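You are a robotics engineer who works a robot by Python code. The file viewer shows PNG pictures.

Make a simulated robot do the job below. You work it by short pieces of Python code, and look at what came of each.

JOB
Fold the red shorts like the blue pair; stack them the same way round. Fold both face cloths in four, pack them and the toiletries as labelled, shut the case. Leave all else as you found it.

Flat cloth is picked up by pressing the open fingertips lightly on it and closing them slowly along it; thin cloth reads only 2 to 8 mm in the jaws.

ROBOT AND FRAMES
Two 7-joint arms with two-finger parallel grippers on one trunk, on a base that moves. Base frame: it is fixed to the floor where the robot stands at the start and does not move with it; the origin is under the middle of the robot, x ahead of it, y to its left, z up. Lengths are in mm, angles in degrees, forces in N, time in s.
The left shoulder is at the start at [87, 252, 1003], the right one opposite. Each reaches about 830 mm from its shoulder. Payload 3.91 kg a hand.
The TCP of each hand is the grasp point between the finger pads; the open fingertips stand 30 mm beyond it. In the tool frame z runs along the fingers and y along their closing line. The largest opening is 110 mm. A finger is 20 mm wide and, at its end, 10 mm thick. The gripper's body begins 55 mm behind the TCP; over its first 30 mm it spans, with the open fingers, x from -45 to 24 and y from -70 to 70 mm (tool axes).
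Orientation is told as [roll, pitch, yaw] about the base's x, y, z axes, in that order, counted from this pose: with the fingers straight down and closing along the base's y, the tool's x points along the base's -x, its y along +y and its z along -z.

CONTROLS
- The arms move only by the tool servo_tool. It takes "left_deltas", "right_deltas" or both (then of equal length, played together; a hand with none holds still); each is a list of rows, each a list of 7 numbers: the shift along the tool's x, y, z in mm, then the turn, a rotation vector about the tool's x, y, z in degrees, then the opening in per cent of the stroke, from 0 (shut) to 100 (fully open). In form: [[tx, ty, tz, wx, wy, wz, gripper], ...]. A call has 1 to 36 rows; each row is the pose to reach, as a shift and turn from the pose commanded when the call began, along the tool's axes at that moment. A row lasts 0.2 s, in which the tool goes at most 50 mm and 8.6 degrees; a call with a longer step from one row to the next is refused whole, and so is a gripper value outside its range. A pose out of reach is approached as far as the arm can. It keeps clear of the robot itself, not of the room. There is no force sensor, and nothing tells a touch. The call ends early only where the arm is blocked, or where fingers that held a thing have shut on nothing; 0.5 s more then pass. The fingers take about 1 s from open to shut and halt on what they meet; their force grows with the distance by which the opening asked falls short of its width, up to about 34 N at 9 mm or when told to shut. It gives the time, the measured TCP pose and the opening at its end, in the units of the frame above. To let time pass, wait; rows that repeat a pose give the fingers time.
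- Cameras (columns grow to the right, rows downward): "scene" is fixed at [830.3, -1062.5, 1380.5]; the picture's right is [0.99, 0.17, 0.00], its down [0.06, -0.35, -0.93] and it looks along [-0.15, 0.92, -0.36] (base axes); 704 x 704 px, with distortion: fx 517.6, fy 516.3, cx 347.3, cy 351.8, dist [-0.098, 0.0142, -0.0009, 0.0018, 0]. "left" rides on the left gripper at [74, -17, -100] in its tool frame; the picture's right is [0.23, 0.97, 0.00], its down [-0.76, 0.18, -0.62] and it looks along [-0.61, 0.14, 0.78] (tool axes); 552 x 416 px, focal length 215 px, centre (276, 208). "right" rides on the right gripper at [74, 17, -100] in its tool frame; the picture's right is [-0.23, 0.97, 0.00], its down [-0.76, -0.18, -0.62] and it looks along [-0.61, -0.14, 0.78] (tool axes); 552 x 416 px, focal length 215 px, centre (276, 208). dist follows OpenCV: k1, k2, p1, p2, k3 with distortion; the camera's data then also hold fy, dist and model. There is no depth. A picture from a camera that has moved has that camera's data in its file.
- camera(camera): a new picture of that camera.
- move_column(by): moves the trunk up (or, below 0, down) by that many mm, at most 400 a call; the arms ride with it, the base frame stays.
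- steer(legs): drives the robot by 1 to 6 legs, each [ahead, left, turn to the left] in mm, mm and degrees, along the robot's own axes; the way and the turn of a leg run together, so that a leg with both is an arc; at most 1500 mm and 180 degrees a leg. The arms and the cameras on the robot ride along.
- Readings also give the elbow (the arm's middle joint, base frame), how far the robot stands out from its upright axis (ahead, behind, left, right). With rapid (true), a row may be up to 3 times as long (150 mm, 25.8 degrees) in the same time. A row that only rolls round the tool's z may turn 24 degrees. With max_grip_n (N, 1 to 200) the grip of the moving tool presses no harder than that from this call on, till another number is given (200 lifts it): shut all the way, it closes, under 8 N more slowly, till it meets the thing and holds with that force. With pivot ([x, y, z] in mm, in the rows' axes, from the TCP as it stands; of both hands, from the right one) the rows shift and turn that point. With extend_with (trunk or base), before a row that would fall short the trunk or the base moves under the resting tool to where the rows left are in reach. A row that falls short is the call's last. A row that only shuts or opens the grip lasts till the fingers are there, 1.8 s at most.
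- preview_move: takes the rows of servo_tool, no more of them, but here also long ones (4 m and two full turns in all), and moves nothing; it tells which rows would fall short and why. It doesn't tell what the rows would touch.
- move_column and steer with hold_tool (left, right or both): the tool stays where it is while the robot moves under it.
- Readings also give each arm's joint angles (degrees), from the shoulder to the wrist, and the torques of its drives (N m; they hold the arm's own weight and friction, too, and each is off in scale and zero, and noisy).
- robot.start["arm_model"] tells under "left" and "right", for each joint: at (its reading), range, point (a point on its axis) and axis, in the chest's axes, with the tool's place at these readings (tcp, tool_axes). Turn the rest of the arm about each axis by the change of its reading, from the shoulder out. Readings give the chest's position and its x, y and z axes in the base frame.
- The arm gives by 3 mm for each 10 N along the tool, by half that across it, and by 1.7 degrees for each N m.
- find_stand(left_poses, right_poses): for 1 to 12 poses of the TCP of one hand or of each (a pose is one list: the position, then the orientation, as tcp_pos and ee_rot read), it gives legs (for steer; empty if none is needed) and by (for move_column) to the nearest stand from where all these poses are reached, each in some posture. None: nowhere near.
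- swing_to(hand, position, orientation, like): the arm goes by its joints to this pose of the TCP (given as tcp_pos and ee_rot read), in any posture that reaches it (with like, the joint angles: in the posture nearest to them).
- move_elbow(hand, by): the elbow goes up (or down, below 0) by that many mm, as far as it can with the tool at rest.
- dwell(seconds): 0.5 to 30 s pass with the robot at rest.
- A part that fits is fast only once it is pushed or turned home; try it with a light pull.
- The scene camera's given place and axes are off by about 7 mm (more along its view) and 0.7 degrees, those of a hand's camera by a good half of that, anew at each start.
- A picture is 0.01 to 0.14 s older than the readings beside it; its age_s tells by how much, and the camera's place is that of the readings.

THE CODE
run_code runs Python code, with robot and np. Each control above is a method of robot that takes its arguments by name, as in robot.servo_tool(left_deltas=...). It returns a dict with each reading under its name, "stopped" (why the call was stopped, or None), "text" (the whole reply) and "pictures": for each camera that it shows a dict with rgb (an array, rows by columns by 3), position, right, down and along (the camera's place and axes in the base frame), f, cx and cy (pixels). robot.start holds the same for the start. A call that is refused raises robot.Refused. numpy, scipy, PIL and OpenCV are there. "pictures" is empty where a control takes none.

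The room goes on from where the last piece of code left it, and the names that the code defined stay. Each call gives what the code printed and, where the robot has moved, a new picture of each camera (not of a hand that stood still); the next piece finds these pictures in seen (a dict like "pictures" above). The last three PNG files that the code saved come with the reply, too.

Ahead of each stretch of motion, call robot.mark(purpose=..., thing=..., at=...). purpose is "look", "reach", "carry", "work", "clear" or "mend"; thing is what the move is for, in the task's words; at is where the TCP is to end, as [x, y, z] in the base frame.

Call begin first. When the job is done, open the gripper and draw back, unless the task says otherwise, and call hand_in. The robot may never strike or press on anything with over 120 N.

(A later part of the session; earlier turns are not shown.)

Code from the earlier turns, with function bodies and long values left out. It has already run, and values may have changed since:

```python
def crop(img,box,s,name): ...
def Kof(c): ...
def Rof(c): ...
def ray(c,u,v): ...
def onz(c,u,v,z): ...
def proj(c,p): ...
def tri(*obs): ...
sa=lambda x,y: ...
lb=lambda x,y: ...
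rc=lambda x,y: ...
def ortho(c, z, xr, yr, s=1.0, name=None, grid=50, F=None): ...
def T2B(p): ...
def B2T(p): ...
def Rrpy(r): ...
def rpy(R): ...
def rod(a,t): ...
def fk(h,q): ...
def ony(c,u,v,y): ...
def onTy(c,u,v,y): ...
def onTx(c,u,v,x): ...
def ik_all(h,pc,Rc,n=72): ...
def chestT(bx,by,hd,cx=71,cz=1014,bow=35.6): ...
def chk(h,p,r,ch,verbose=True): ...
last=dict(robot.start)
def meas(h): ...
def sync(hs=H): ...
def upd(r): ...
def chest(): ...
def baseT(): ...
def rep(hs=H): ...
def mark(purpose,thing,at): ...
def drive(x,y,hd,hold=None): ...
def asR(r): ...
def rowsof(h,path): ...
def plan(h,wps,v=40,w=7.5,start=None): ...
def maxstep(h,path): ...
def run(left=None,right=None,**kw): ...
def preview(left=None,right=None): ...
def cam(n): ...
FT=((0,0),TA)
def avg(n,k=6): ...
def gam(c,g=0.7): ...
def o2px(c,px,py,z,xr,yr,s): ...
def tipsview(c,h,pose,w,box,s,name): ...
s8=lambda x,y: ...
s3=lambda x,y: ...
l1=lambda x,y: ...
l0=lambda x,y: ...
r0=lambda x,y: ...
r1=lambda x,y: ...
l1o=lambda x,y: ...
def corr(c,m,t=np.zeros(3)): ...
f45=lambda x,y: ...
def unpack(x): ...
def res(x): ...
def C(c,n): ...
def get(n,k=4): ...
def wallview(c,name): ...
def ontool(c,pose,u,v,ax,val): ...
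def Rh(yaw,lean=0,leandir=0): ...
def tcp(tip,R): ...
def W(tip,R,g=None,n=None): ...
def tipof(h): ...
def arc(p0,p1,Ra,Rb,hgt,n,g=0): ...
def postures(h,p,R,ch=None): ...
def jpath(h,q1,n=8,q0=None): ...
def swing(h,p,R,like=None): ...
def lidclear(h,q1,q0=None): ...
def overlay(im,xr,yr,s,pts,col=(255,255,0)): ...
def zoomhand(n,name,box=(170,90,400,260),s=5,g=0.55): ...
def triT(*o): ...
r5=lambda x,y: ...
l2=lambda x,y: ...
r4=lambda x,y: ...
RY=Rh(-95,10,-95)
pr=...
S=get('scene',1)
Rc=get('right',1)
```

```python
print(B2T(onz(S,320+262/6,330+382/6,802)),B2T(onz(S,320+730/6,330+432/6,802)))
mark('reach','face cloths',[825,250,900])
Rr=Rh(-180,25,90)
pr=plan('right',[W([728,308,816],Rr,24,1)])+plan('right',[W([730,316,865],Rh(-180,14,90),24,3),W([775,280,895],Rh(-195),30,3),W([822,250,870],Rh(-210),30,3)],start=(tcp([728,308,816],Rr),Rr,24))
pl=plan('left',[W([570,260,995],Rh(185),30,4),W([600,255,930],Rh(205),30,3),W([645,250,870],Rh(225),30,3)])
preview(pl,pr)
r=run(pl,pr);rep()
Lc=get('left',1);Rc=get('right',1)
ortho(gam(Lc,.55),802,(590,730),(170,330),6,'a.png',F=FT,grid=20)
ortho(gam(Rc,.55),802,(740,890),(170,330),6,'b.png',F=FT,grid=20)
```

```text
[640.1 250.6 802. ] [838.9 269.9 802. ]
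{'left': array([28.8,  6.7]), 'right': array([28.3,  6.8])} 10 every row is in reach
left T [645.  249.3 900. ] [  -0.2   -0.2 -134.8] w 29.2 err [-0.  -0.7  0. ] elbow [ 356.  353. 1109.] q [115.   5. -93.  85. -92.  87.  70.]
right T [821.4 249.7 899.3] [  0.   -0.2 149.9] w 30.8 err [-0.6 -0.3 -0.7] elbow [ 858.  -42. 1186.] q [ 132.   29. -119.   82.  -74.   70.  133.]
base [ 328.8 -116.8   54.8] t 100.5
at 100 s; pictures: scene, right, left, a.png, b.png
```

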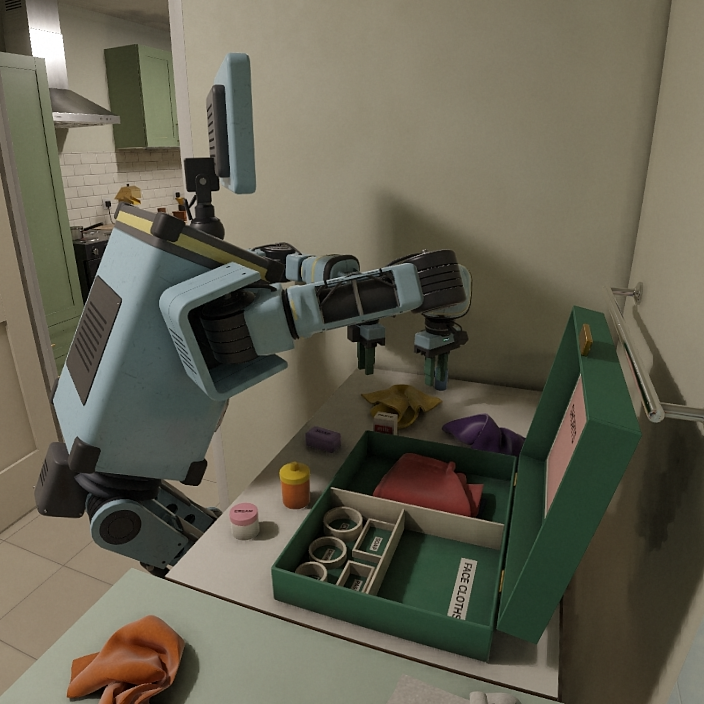

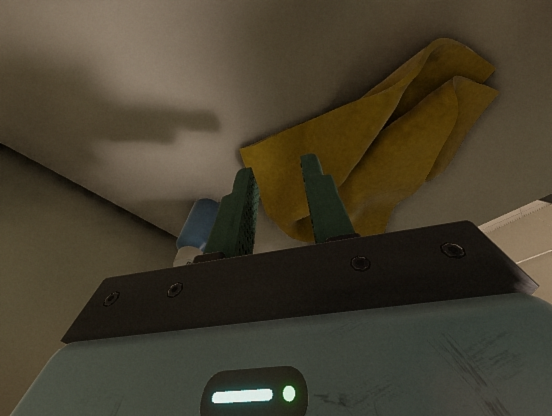

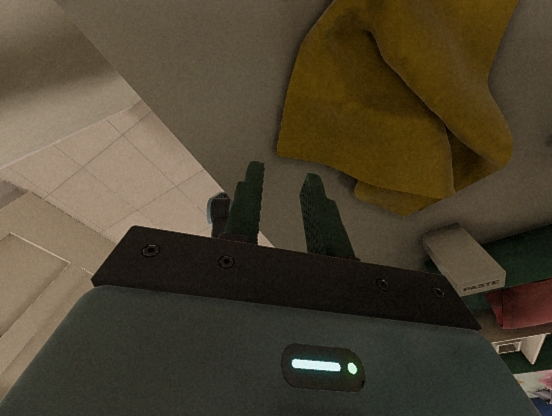

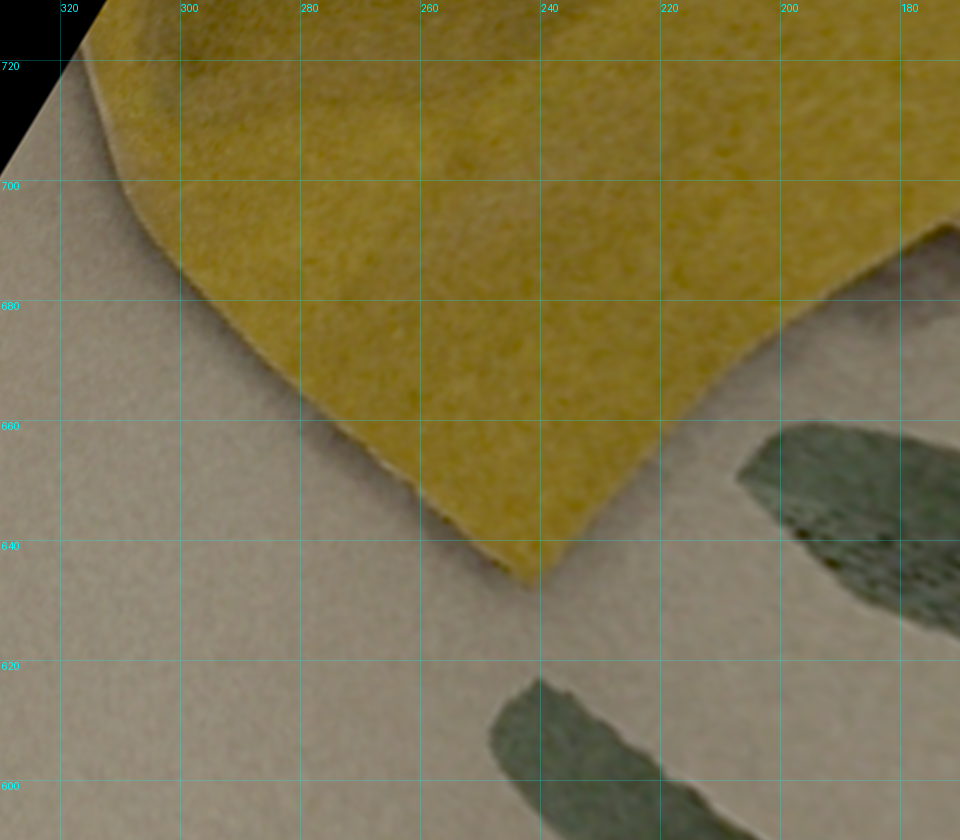

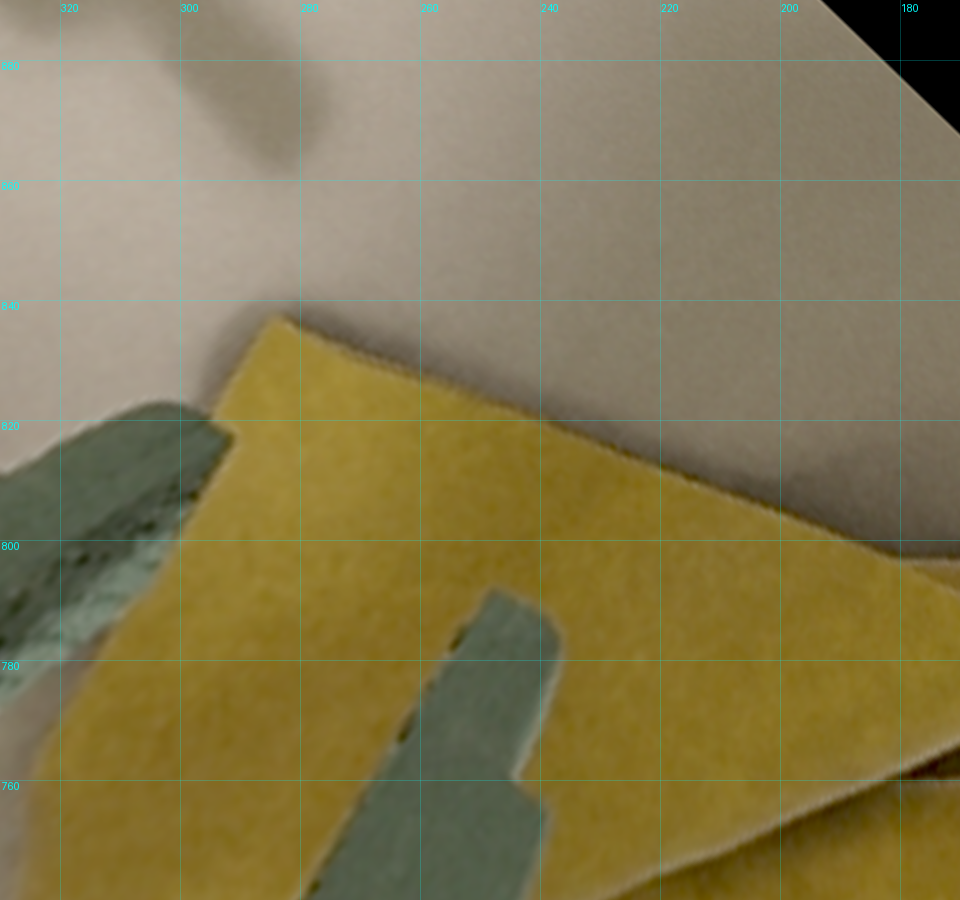

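```python
def pinch(L=None,R=None,op=28,z=800.5,nclose=3,above=22):
    """L/R: (x,y,rotation)"""
    D={h:v for h,v in(('left',L),('right',R)) if v}
    r=run(**{h:plan(h,[W([v[0],v[1],z+above],v[2],op,max(2,int(np.linalg.norm(tipof(h)-[v[0],v[1],z+above])/25)+1) if len(D)==1 else 3),W([v[0],v[1],z],v[2],op,2)]) for h,v in D.items()})
    print('touch',{h:tipof(h) for h in D})
    r=run(**{h:plan(h,[W([v[0],v[1],z],v[2],0,nclose)]) for h,v in D.items()})
    print('width',{h:last[h+'_width'] for h in D});return r
mark('reach','face cloths',[820,283,830])
r=pinch((648,245,Rh(228)),(820.5,283,Rh(-208)))
rep()
```

```text
touch {'left': array([647.4, 244.3, 802.2]), 'right': array([818.7, 283.3, 803.2])}
width {'left': 4.4, 'right': 4.4}
left T [647.2 243.3 833.1] [   0.2    0.2 -131.9] w 4.4 err [-0.8 -1.7  2.6] elbow [ 359.  346. 1072.] q [109.   3. -97.  82. -98.  81.  73.]
right T [818.7 283.8 834.1] [ -0.1  -0.4 151.8] w 4.4 err [-1.8  0.8  3.6] elbow [ 838.   -2. 1139.] q [ 123.   22. -119.   70.  -75.   66.  127.]
base [ 328.7 -116.8   54.8] t 108.1
at 108 s; pictures: scene, right, left
```

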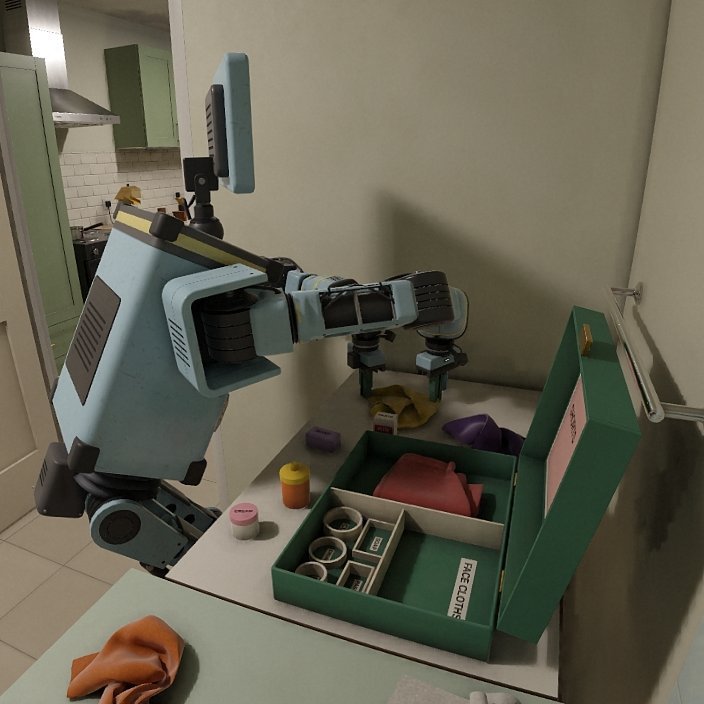

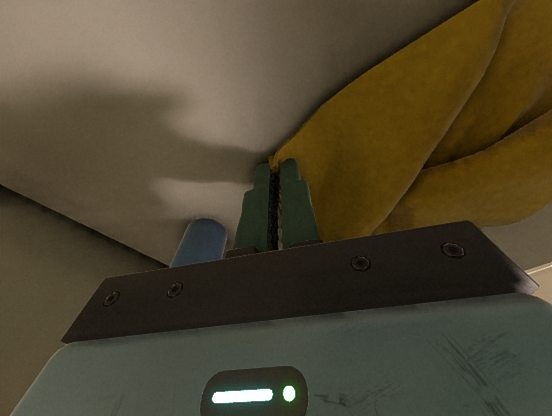

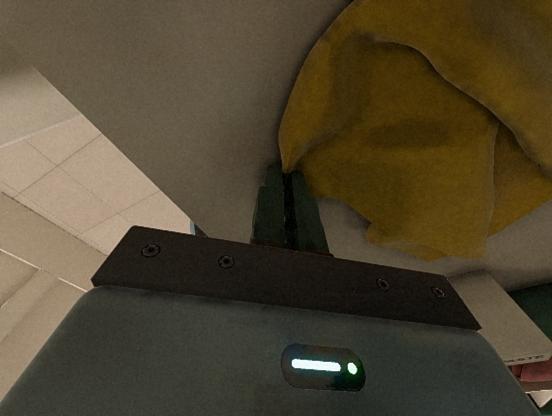

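```python
mark('work','face cloths',[823,140,1085])
pl=plan('left',[W([635,245,860],Rh(212),0,3),W([618,205,970],Rh(186),0,4),W([614,140,1050],Rh(180),0,4)])
pr=plan('right',[W([822,265,860],Rh(-198),0,3),W([824,208,970],Rh(-183),0,4),W([824,140,1050],Rh(-180),0,4)])
preview(pl,pr)
```

```text
{'left': array([32.3,  6.5]), 'right': array([33.3,  3.8])} 11 every row is in reach
at 108 s; pictures: scene
```

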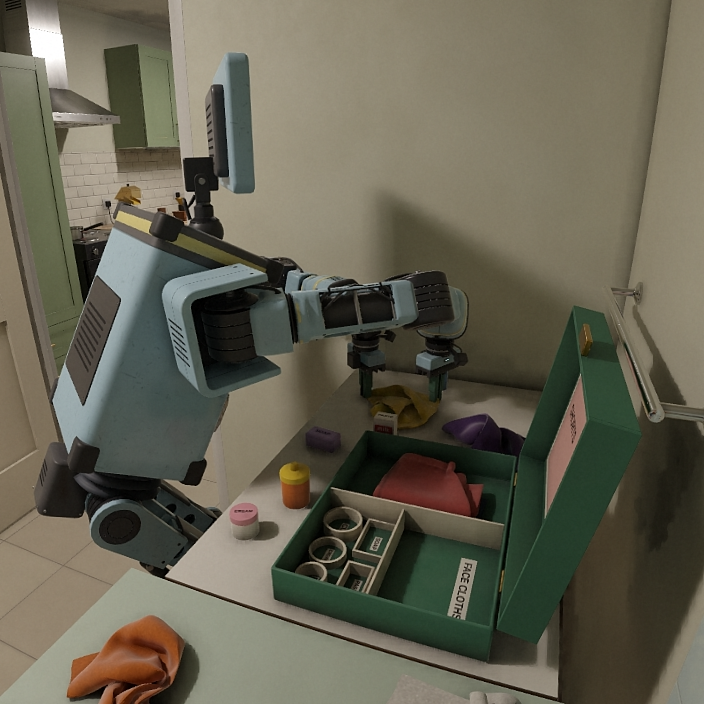

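```python
r=run(pl,pr);rep()
S=get('scene',1);crop(gam(S,.6)['rgb'],(290,250,510,460),5,'a.png')
```

```text
left T [ 613.7  139.7 1080.4] [  -0.2    0.  -179.9] w 3.6 err [-0.3 -0.3  0.4] elbow [ 374.  324. 1213.] q [132.  -1. -79.  95. -75.  99.  43.]
right T [ 823.9  140.  1078.8] [  -0.1   -0.3 -179.9] w 4.0 err [-0.1 -0.  -1.2] elbow [ 880. -164. 1256.] q [ 152.   47. -111.  102.  -67.   90.  105.]
base [ 328.7 -116.9   54.8] t 110.8
at 111 s; pictures: scene, right, left, a.png
```

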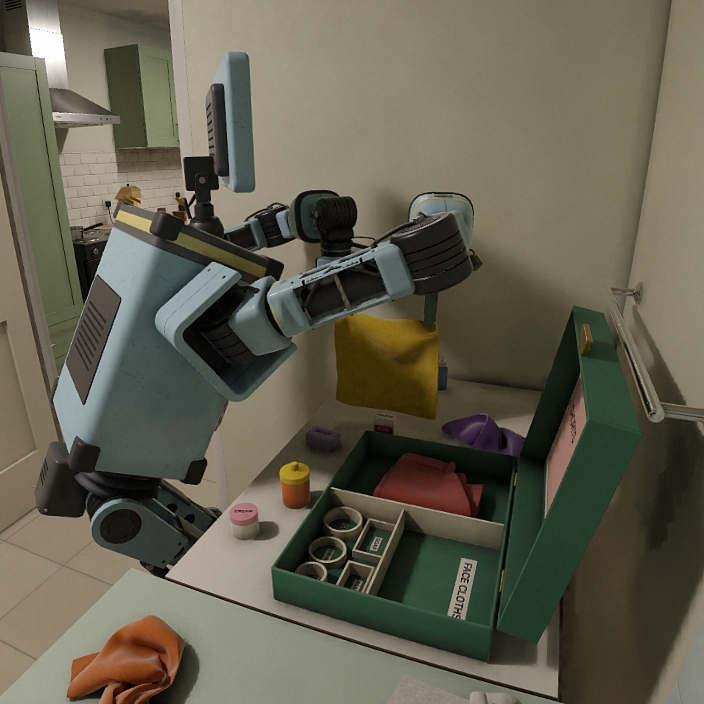

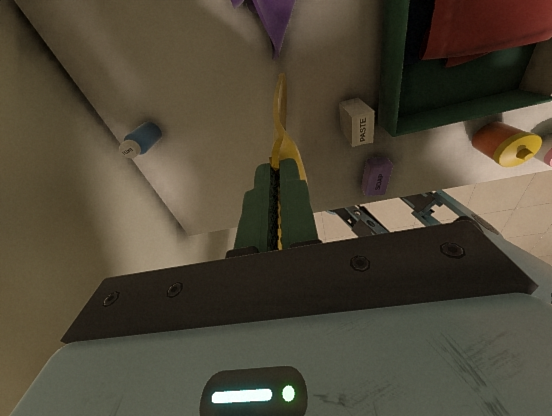

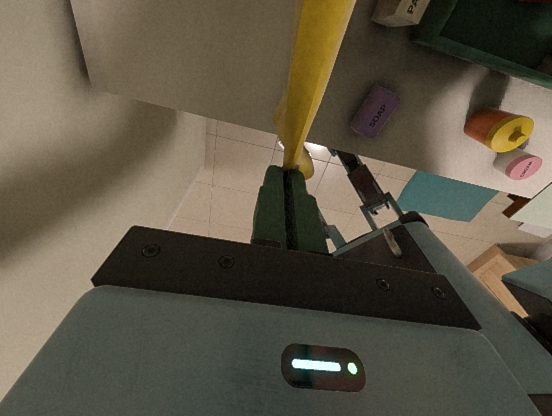

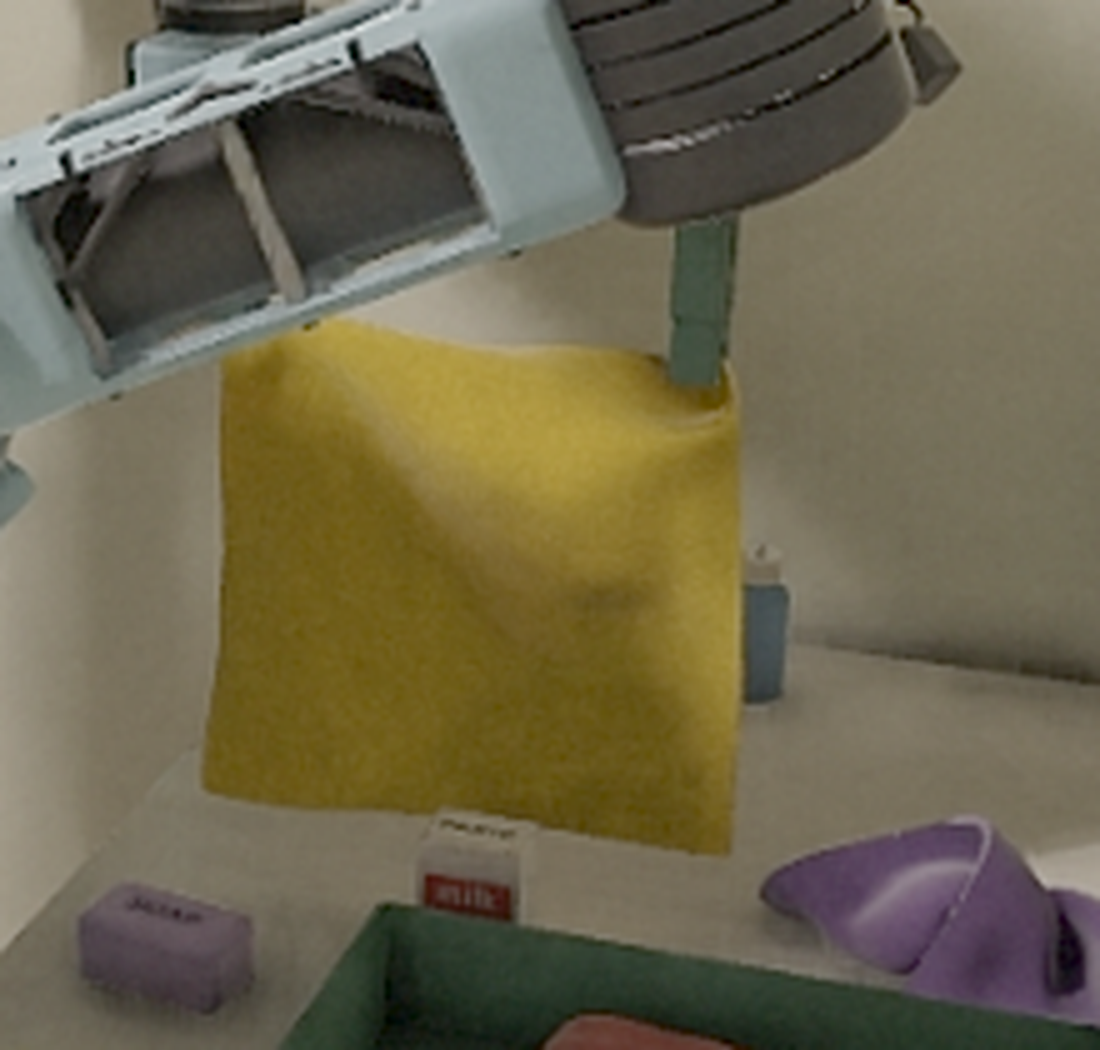

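```python
print(onTy(S,290+205/5,250+790/5,140),onTy(S,290+730/5,250+855/5,140))
def two(pts,xl=614,xr=824):
    return (plan('left',[W([xl,y,z],Rh(180,abs(l),90*np.sign(l)),g,n) for y,z,l,g,n in pts]),
            plan('right',[W([xr,y,z],Rh(-180,abs(l),90*np.sign(l)),g,n) for y,z,l,g,n in pts]))
pl,pr=two([(142,1028,0,0,2),(190,985,3,0,3),(250,935,3,0,3),(262,915,0,0,1)])
preview(pl,pr)
r=run(pl,pr);rep()
S=get('scene',1);crop(gam(S,.6)['rgb'],(290,320,490,460),6,'a.png')
Lc=get('left',1);Rc=get('right',1)
ortho(gam(Lc,.55),802,(560,720),(60,300),4,'b.png',F=FT,grid=20)
ortho(gam(Rc,.55),802,(740,900),(60,300),4,'c.png',F=FT,grid=20)
```

```text
[594.  140.  806.3] [849.8 140.  817.5]
{'left': array([27.5,  3. ]), 'right': array([27.5,  3. ])} 9 every row is in reach
left T [613.4 261.3 944.5] [  0.3  -0.1 180. ] w 3.6 err [-0.6 -0.7 -0.5] elbow [ 325.  373. 1131.] q [118.  11. -89.  92. -89.  91.  26.]
right T [823.5 261.6 943.5] [  0.1  -0.1 180. ] w 4.0 err [-0.5 -0.4 -1.5] elbow [ 853.  -38. 1196.] q [ 133.   28. -114.   79.  -73.   77.  101.]
base [ 328.8 -116.8   54.8] t 115.9
at 116 s; pictures: scene, right, left, a.png, b.png, c.png
```

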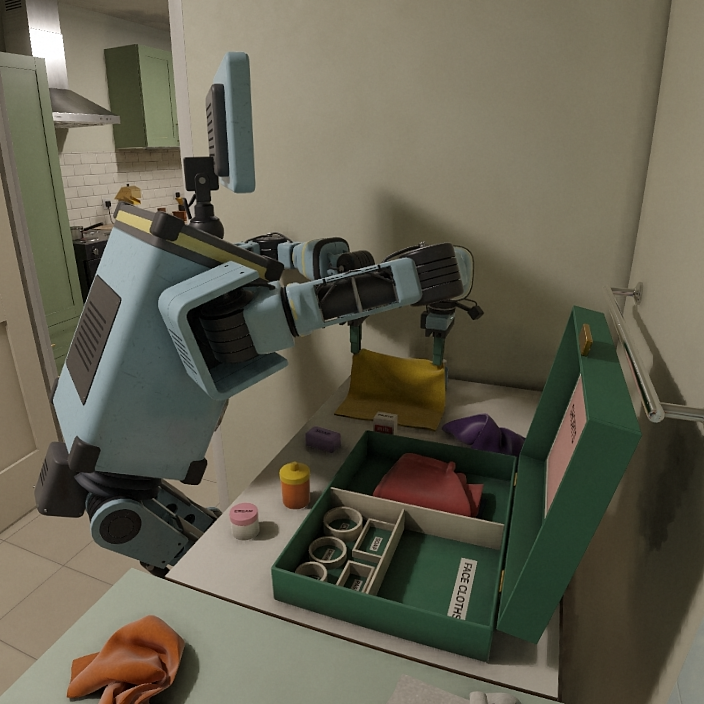

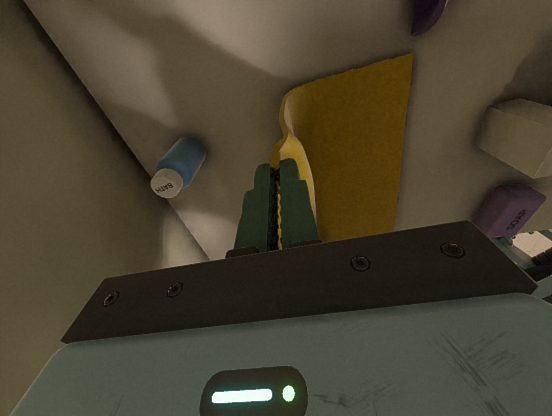

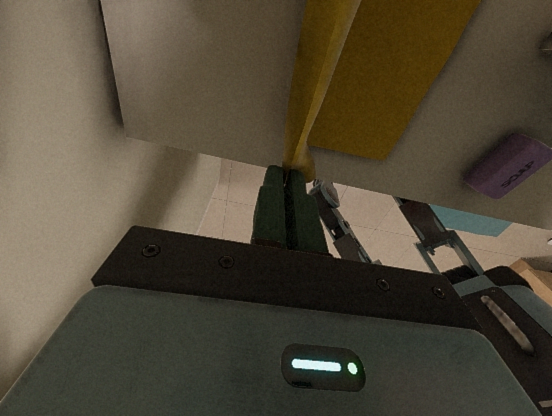

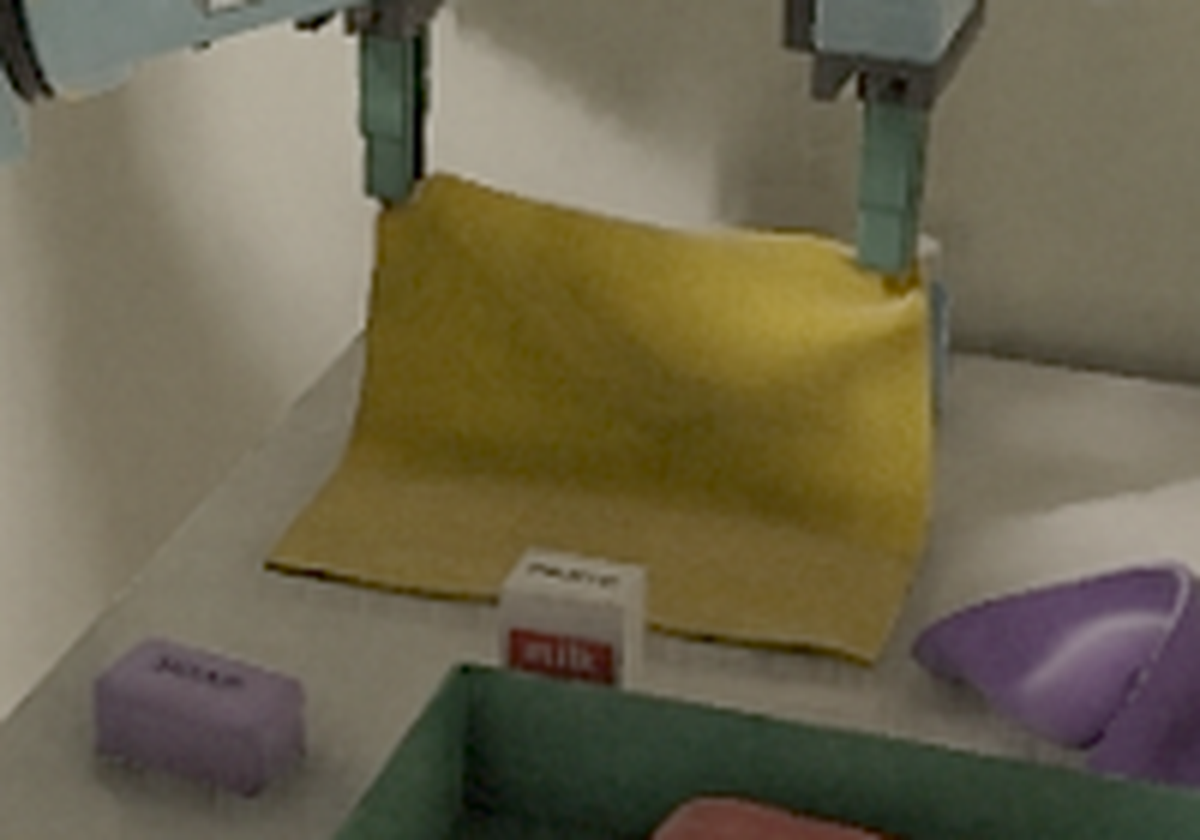

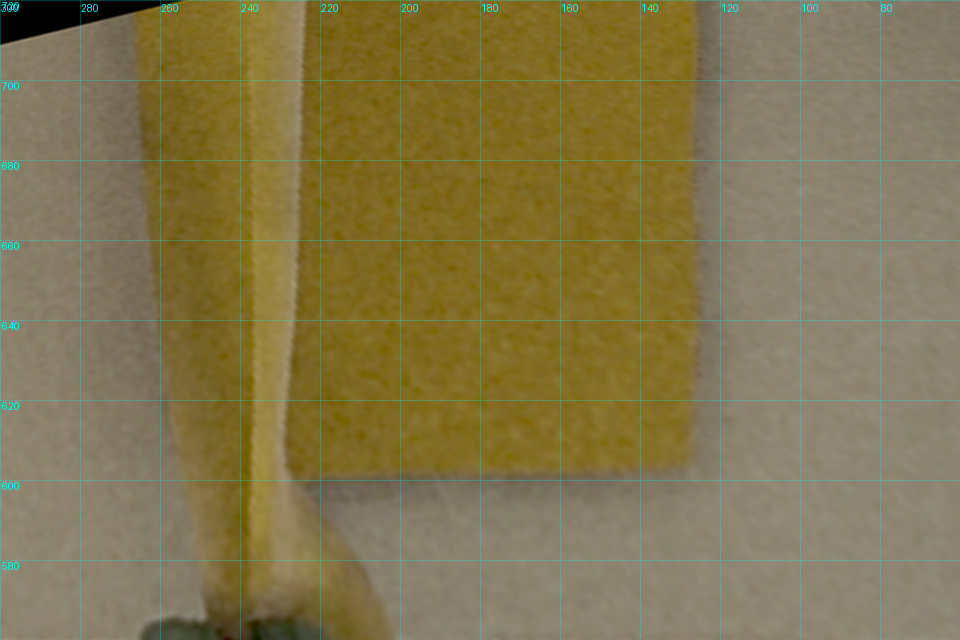

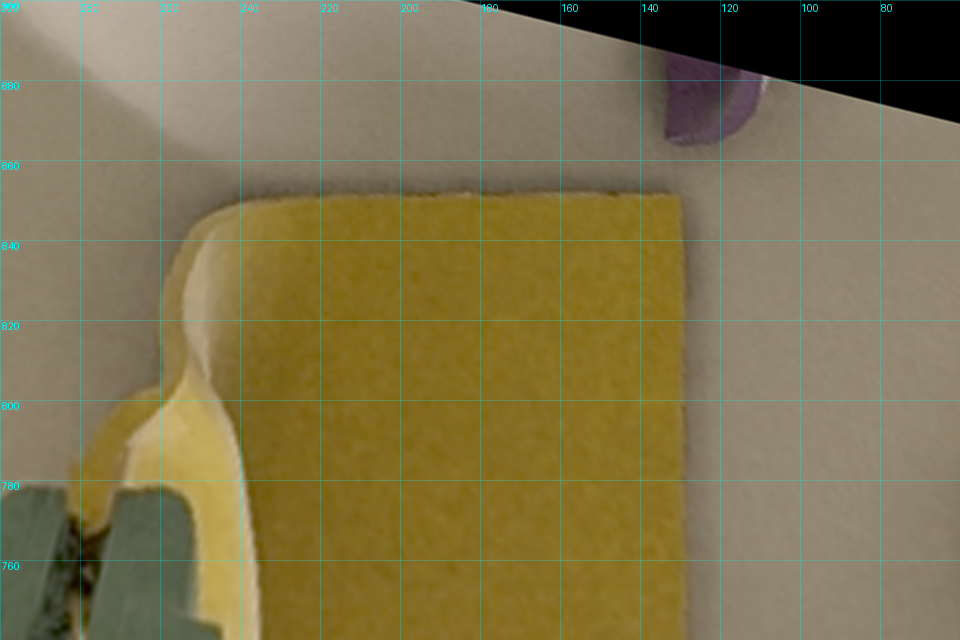

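```python
pl,pr=two([(235,912,-8,0,2),(185,878,-18,0,3),(155,835,-25,0,2),(149,813,-28,0,2)],617,835)
preview(pl,pr)
mark('work','face cloths',[835,135,840])
r=run(pl,pr);rep()
Lc=get('left',1);Rc=get('right',1)
ortho(gam(Lc,.55),805,(560,720),(60,300),4,'b.png',F=FT,grid=20)
ortho(gam(Rc,.55),805,(740,900),(60,300),4,'c.png',F=FT,grid=20)
```

```text
{'left': array([29.7,  4. ]), 'right': array([29.7,  4. ])} 9 every row is in reach
left T [616.8 134.2 839.7] [-28.   -0.1 180. ] w 3.6 err [-0.2 -0.8  0.2] elbow [ 435.  273. 1108.] q [ 116.  -15. -109.   96. -108.   95.   59.]
right T [833.  133.7 839.6] [ -28.1   -0.2 -179.9] w 4.0 err [-2.  -1.2  0.1] elbow [ 908. -225. 1138.] q [ 126.   62. -123.  118. -114.   40.  120.]
base [ 328.7 -116.8   54.8] t 118.6
at 119 s; pictures: scene, right, left, b.png, c.png
```

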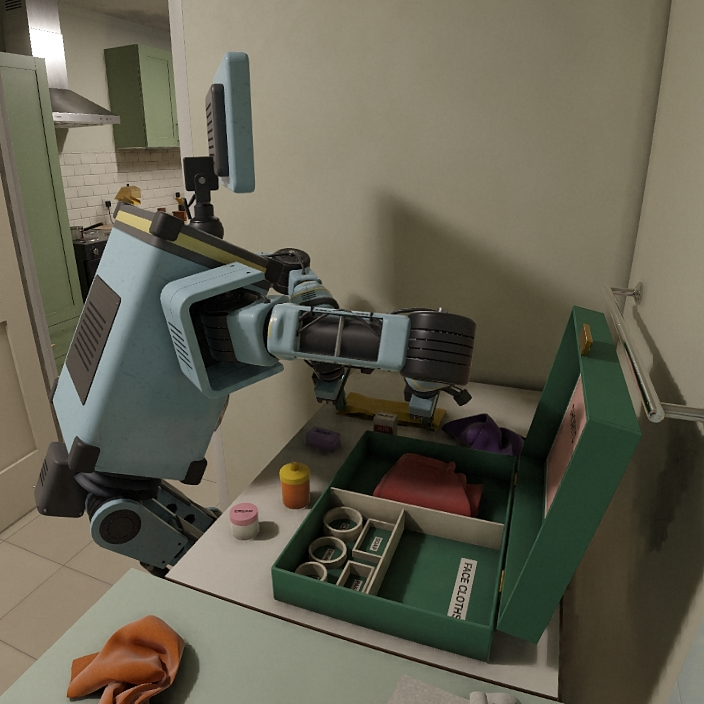

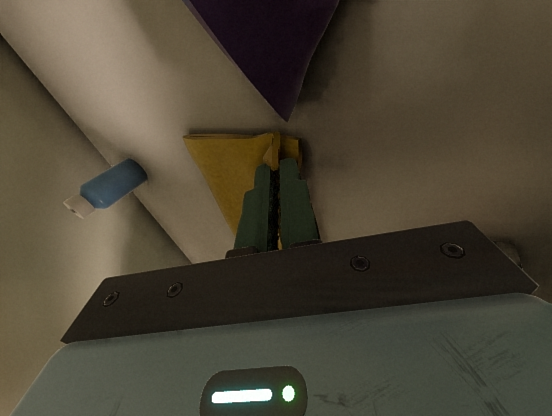

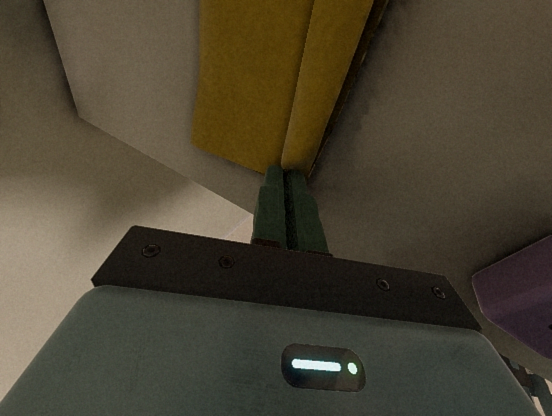

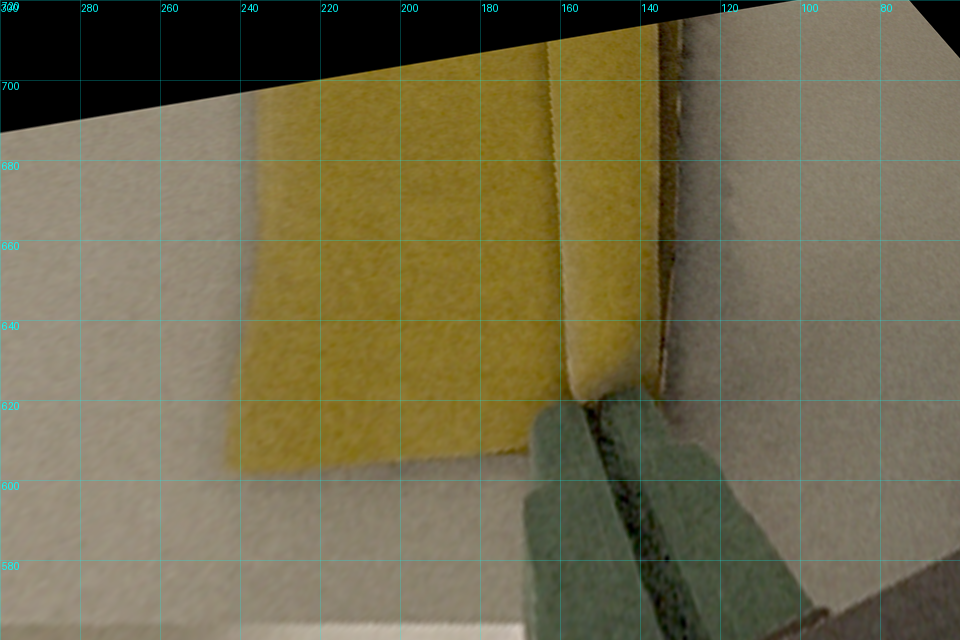

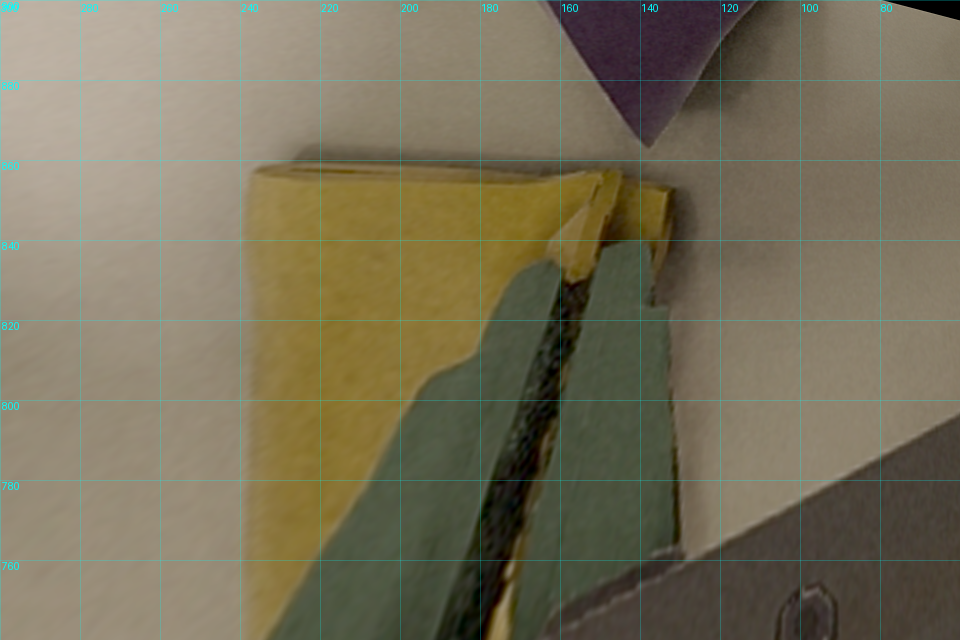

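```python
mark('work','face cloths',[835,128,840])
pl,pr=two([(185,875,-22,0,3),(212,912,-18,0,2),(175,890,-25,0,2),(150,852,-28,0,2),(142,813,-28,0,2)],616,836)
r=run(pl,pr);rep()
Lc=get('left',1);Rc=get('right',1)
ortho(gam(Lc,.55),808,(560,720),(60,300),4,'b.png',F=FT,grid=20)
ortho(gam(Rc,.55),808,(740,900),(60,300),4,'c.png',F=FT,grid=20)
```

```text
left T [615.2 127.2 839.1] [ -27.9    0.1 -179.8] w 3.6 err [-0.8 -0.7 -0.4] elbow [ 438.  268. 1108.] q [ 116.  -16. -110.   96. -108.   95.   60.]
right T [834.4 128.9 839.7] [ -28.    -0.3 -179.8] w 4.0 err [-1.6  1.   0.2] elbow [ 907. -230. 1139.] q [ 127.   63. -124.  118. -114.   40.  120.]
base [ 328.8 -116.8   54.8] t 121.3
at 121 s; pictures: scene, right, left, b.png, c.png
```

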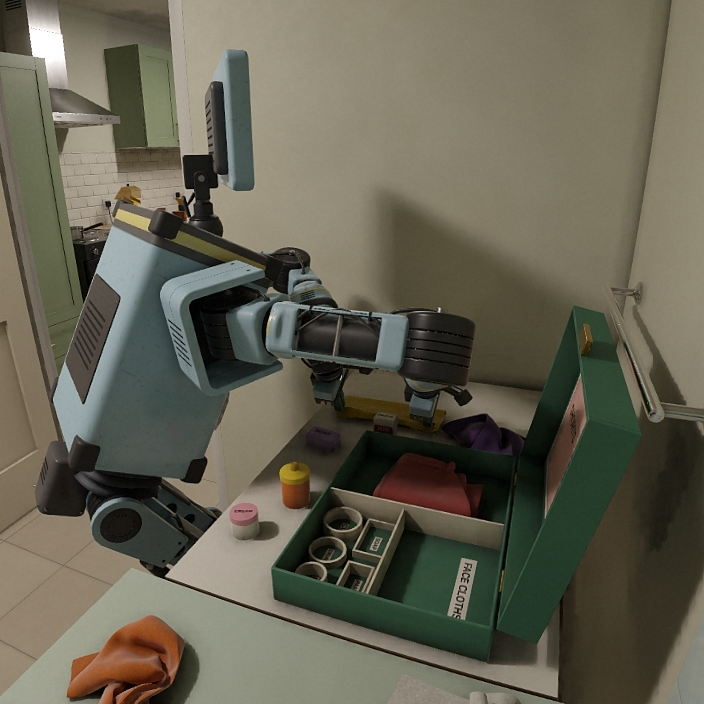

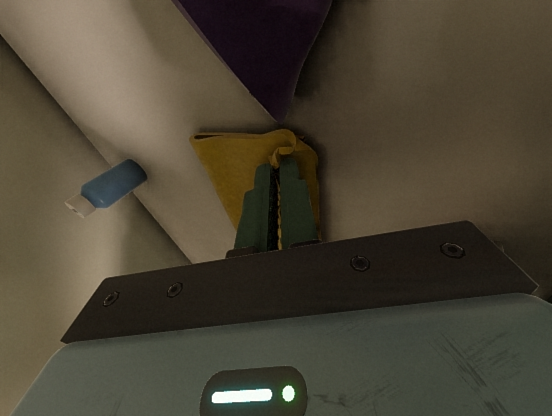

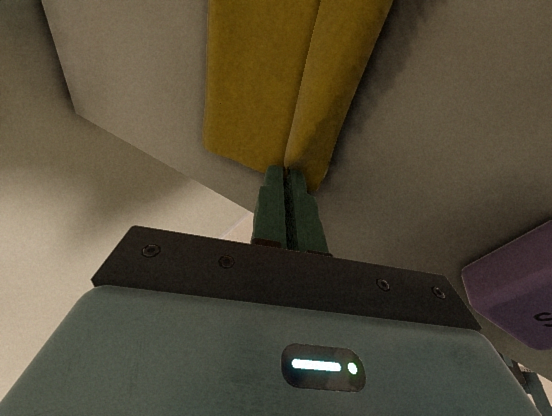

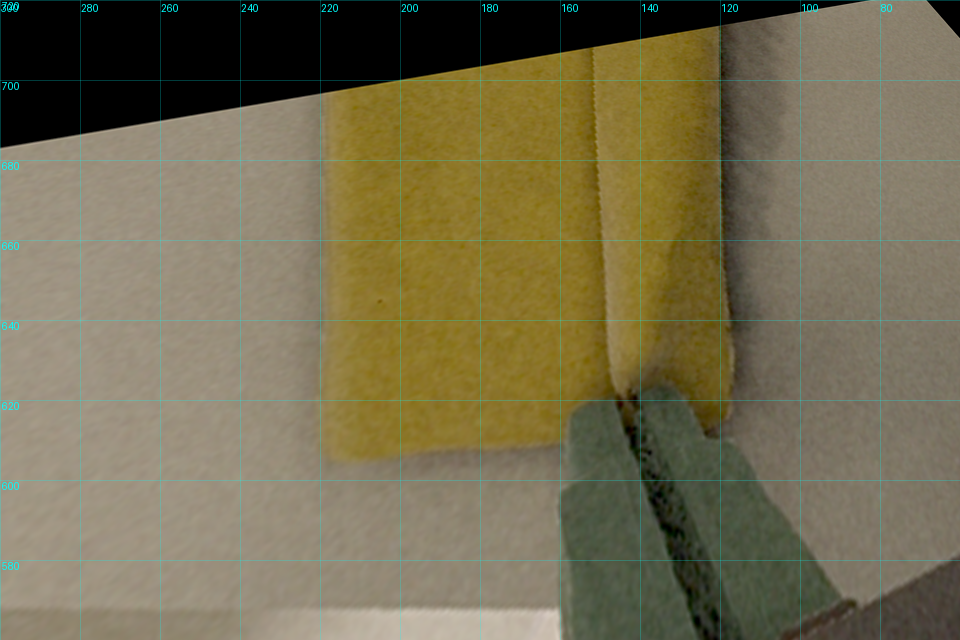

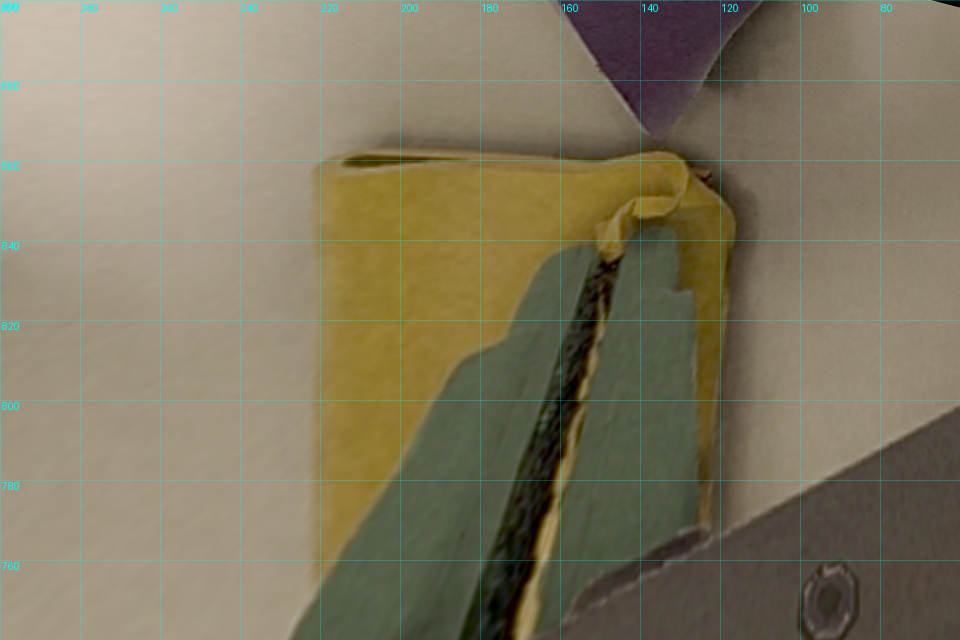

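```python
mark('mend','face cloths',[835,128,840])
pl,pr=two([(160,850,-22,0,2),(210,925,-10,0,3),(250,918,-8,0,2),(225,893,-16,0,2),(185,855,-24,0,2),(155,825,-28,0,2),(140,812,-28,0,2)],616,836)
r=run(pl,pr);rep()
Lc=get('left',1);Rc=get('right',1)
ortho(gam(Lc,.55),808,(560,720),(60,300),4,'b.png',F=FT,grid=20)
ortho(gam(Rc,.55),808,(740,900),(60,300),4,'c.png',F=FT,grid=20)
```

```text
left T [615.4 125.5 838.9] [-28.1   0.  180. ] w 3.6 err [-0.6 -0.4  0.4] elbow [ 438.  268. 1103.] q [ 115.  -16. -109.   96. -109.   96.   60.]
right T [834.7 126.7 840.1] [-28.4  -0.2 180. ] w 4.0 err [-1.3  0.8  1.6] elbow [ 908. -236. 1133.] q [ 125.   64. -121.  119. -114.   41.  120.]
base [ 328.8 -116.8   54.8] t 124.6
at 125 s; pictures: scene, b.png, c.png
```

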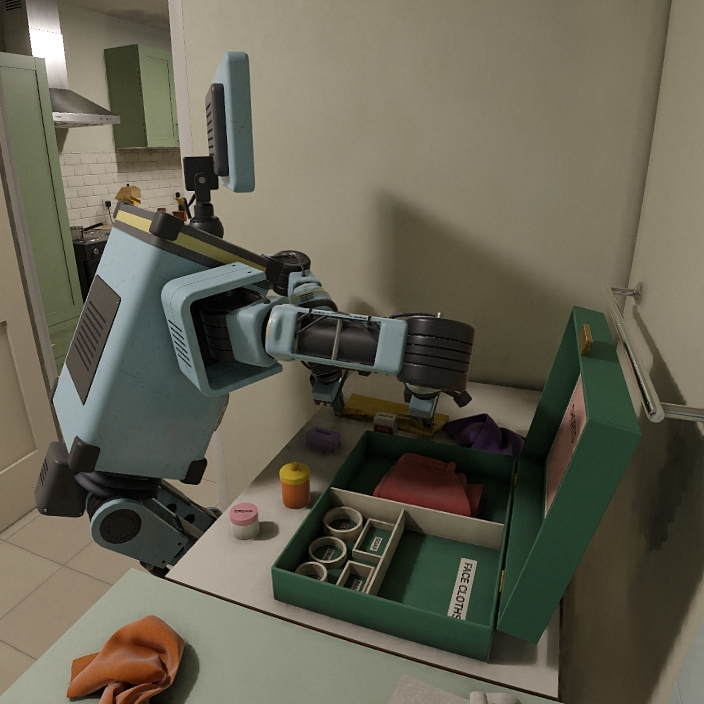

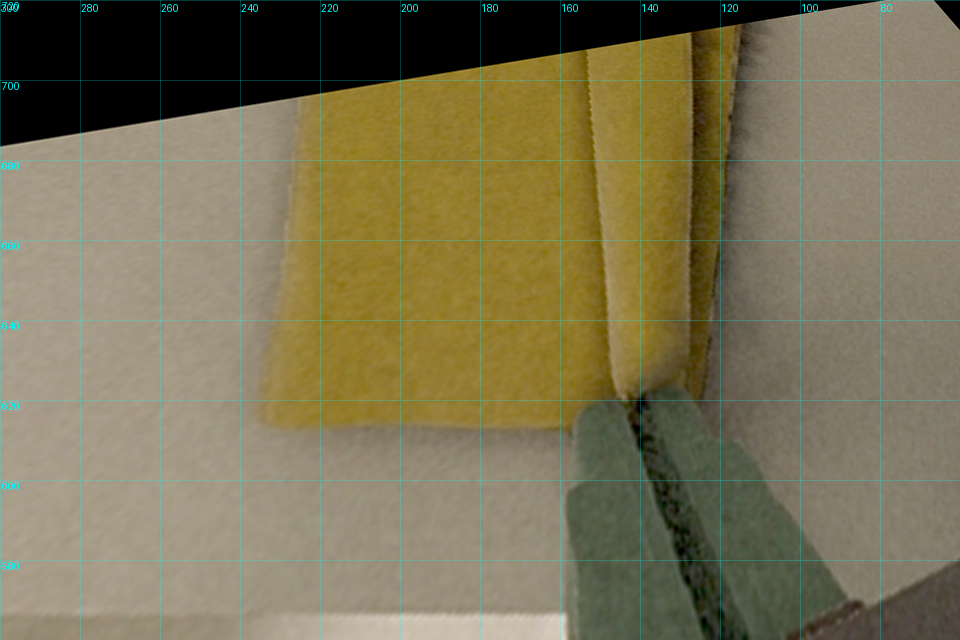

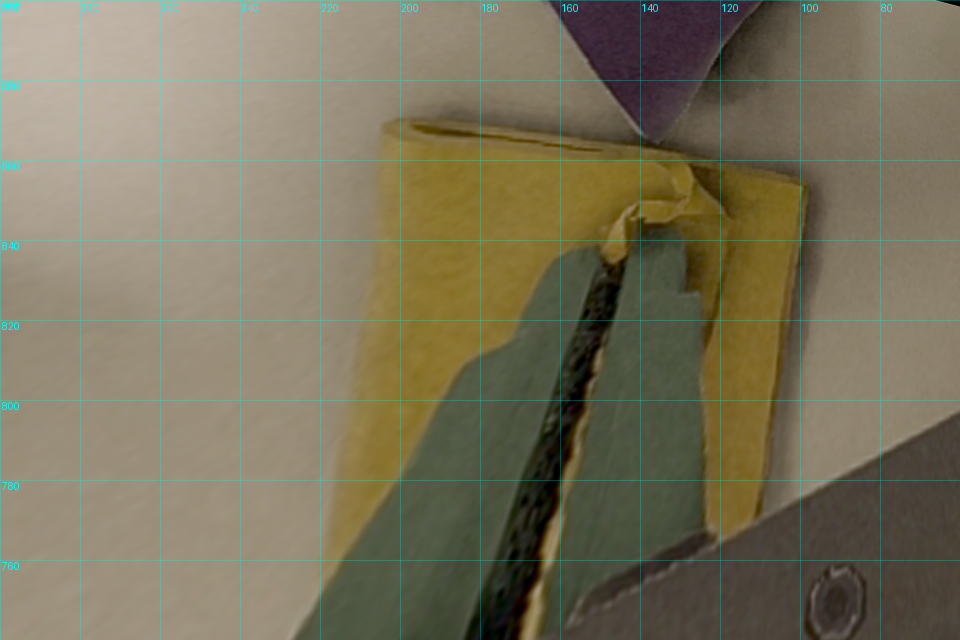

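```python
mark('mend','face cloths',[834,145,945])
pl,pr=two([(170,870,-18,0,3),(235,990,-5,0,4),(275,1046,0,0,3),(272,1026,0,0,2),(220,982,0,0,3),(160,932,0,0,3),(146,915,0,0,1)],612,832)
preview(pl,pr)
r=run(pl,pr);rep()
S=get('scene',1);crop(gam(S,.6)['rgb'],(290,320,490,460),6,'a.png')
Lc=get('left',1);Rc=get('right',1)
ortho(gam(Lc,.55),803,(560,720),(80,320),4,'b.png',F=FT,grid=20)
ortho(gam(Rc,.55),803,(740,900),(80,320),4,'c.png',F=FT,grid=20)
```

```text
{'left': array([38.1,  3.3]), 'right': array([38.1,  3.3])} 19 every row is in reach
left T [611.5 145.  945.4] [ -0.1   0.1 180. ] w 3.6 err [-0.5 -1.   0.4] elbow [ 372.  340. 1146.] q [121.   1. -92. 101. -87.  88.  45.]
right T [831.3 145.7 944. ] [ -0.2   0.  180. ] w 4.0 err [-0.7 -0.3 -1. ] elbow [ 895. -150. 1202.] q [ 139.   48. -117.  105.  -79.   76.  108.]
base [ 328.8 -116.8   54.8] t 128.8
at 129 s; pictures: scene, right, left, a.png, b.png, c.png
```

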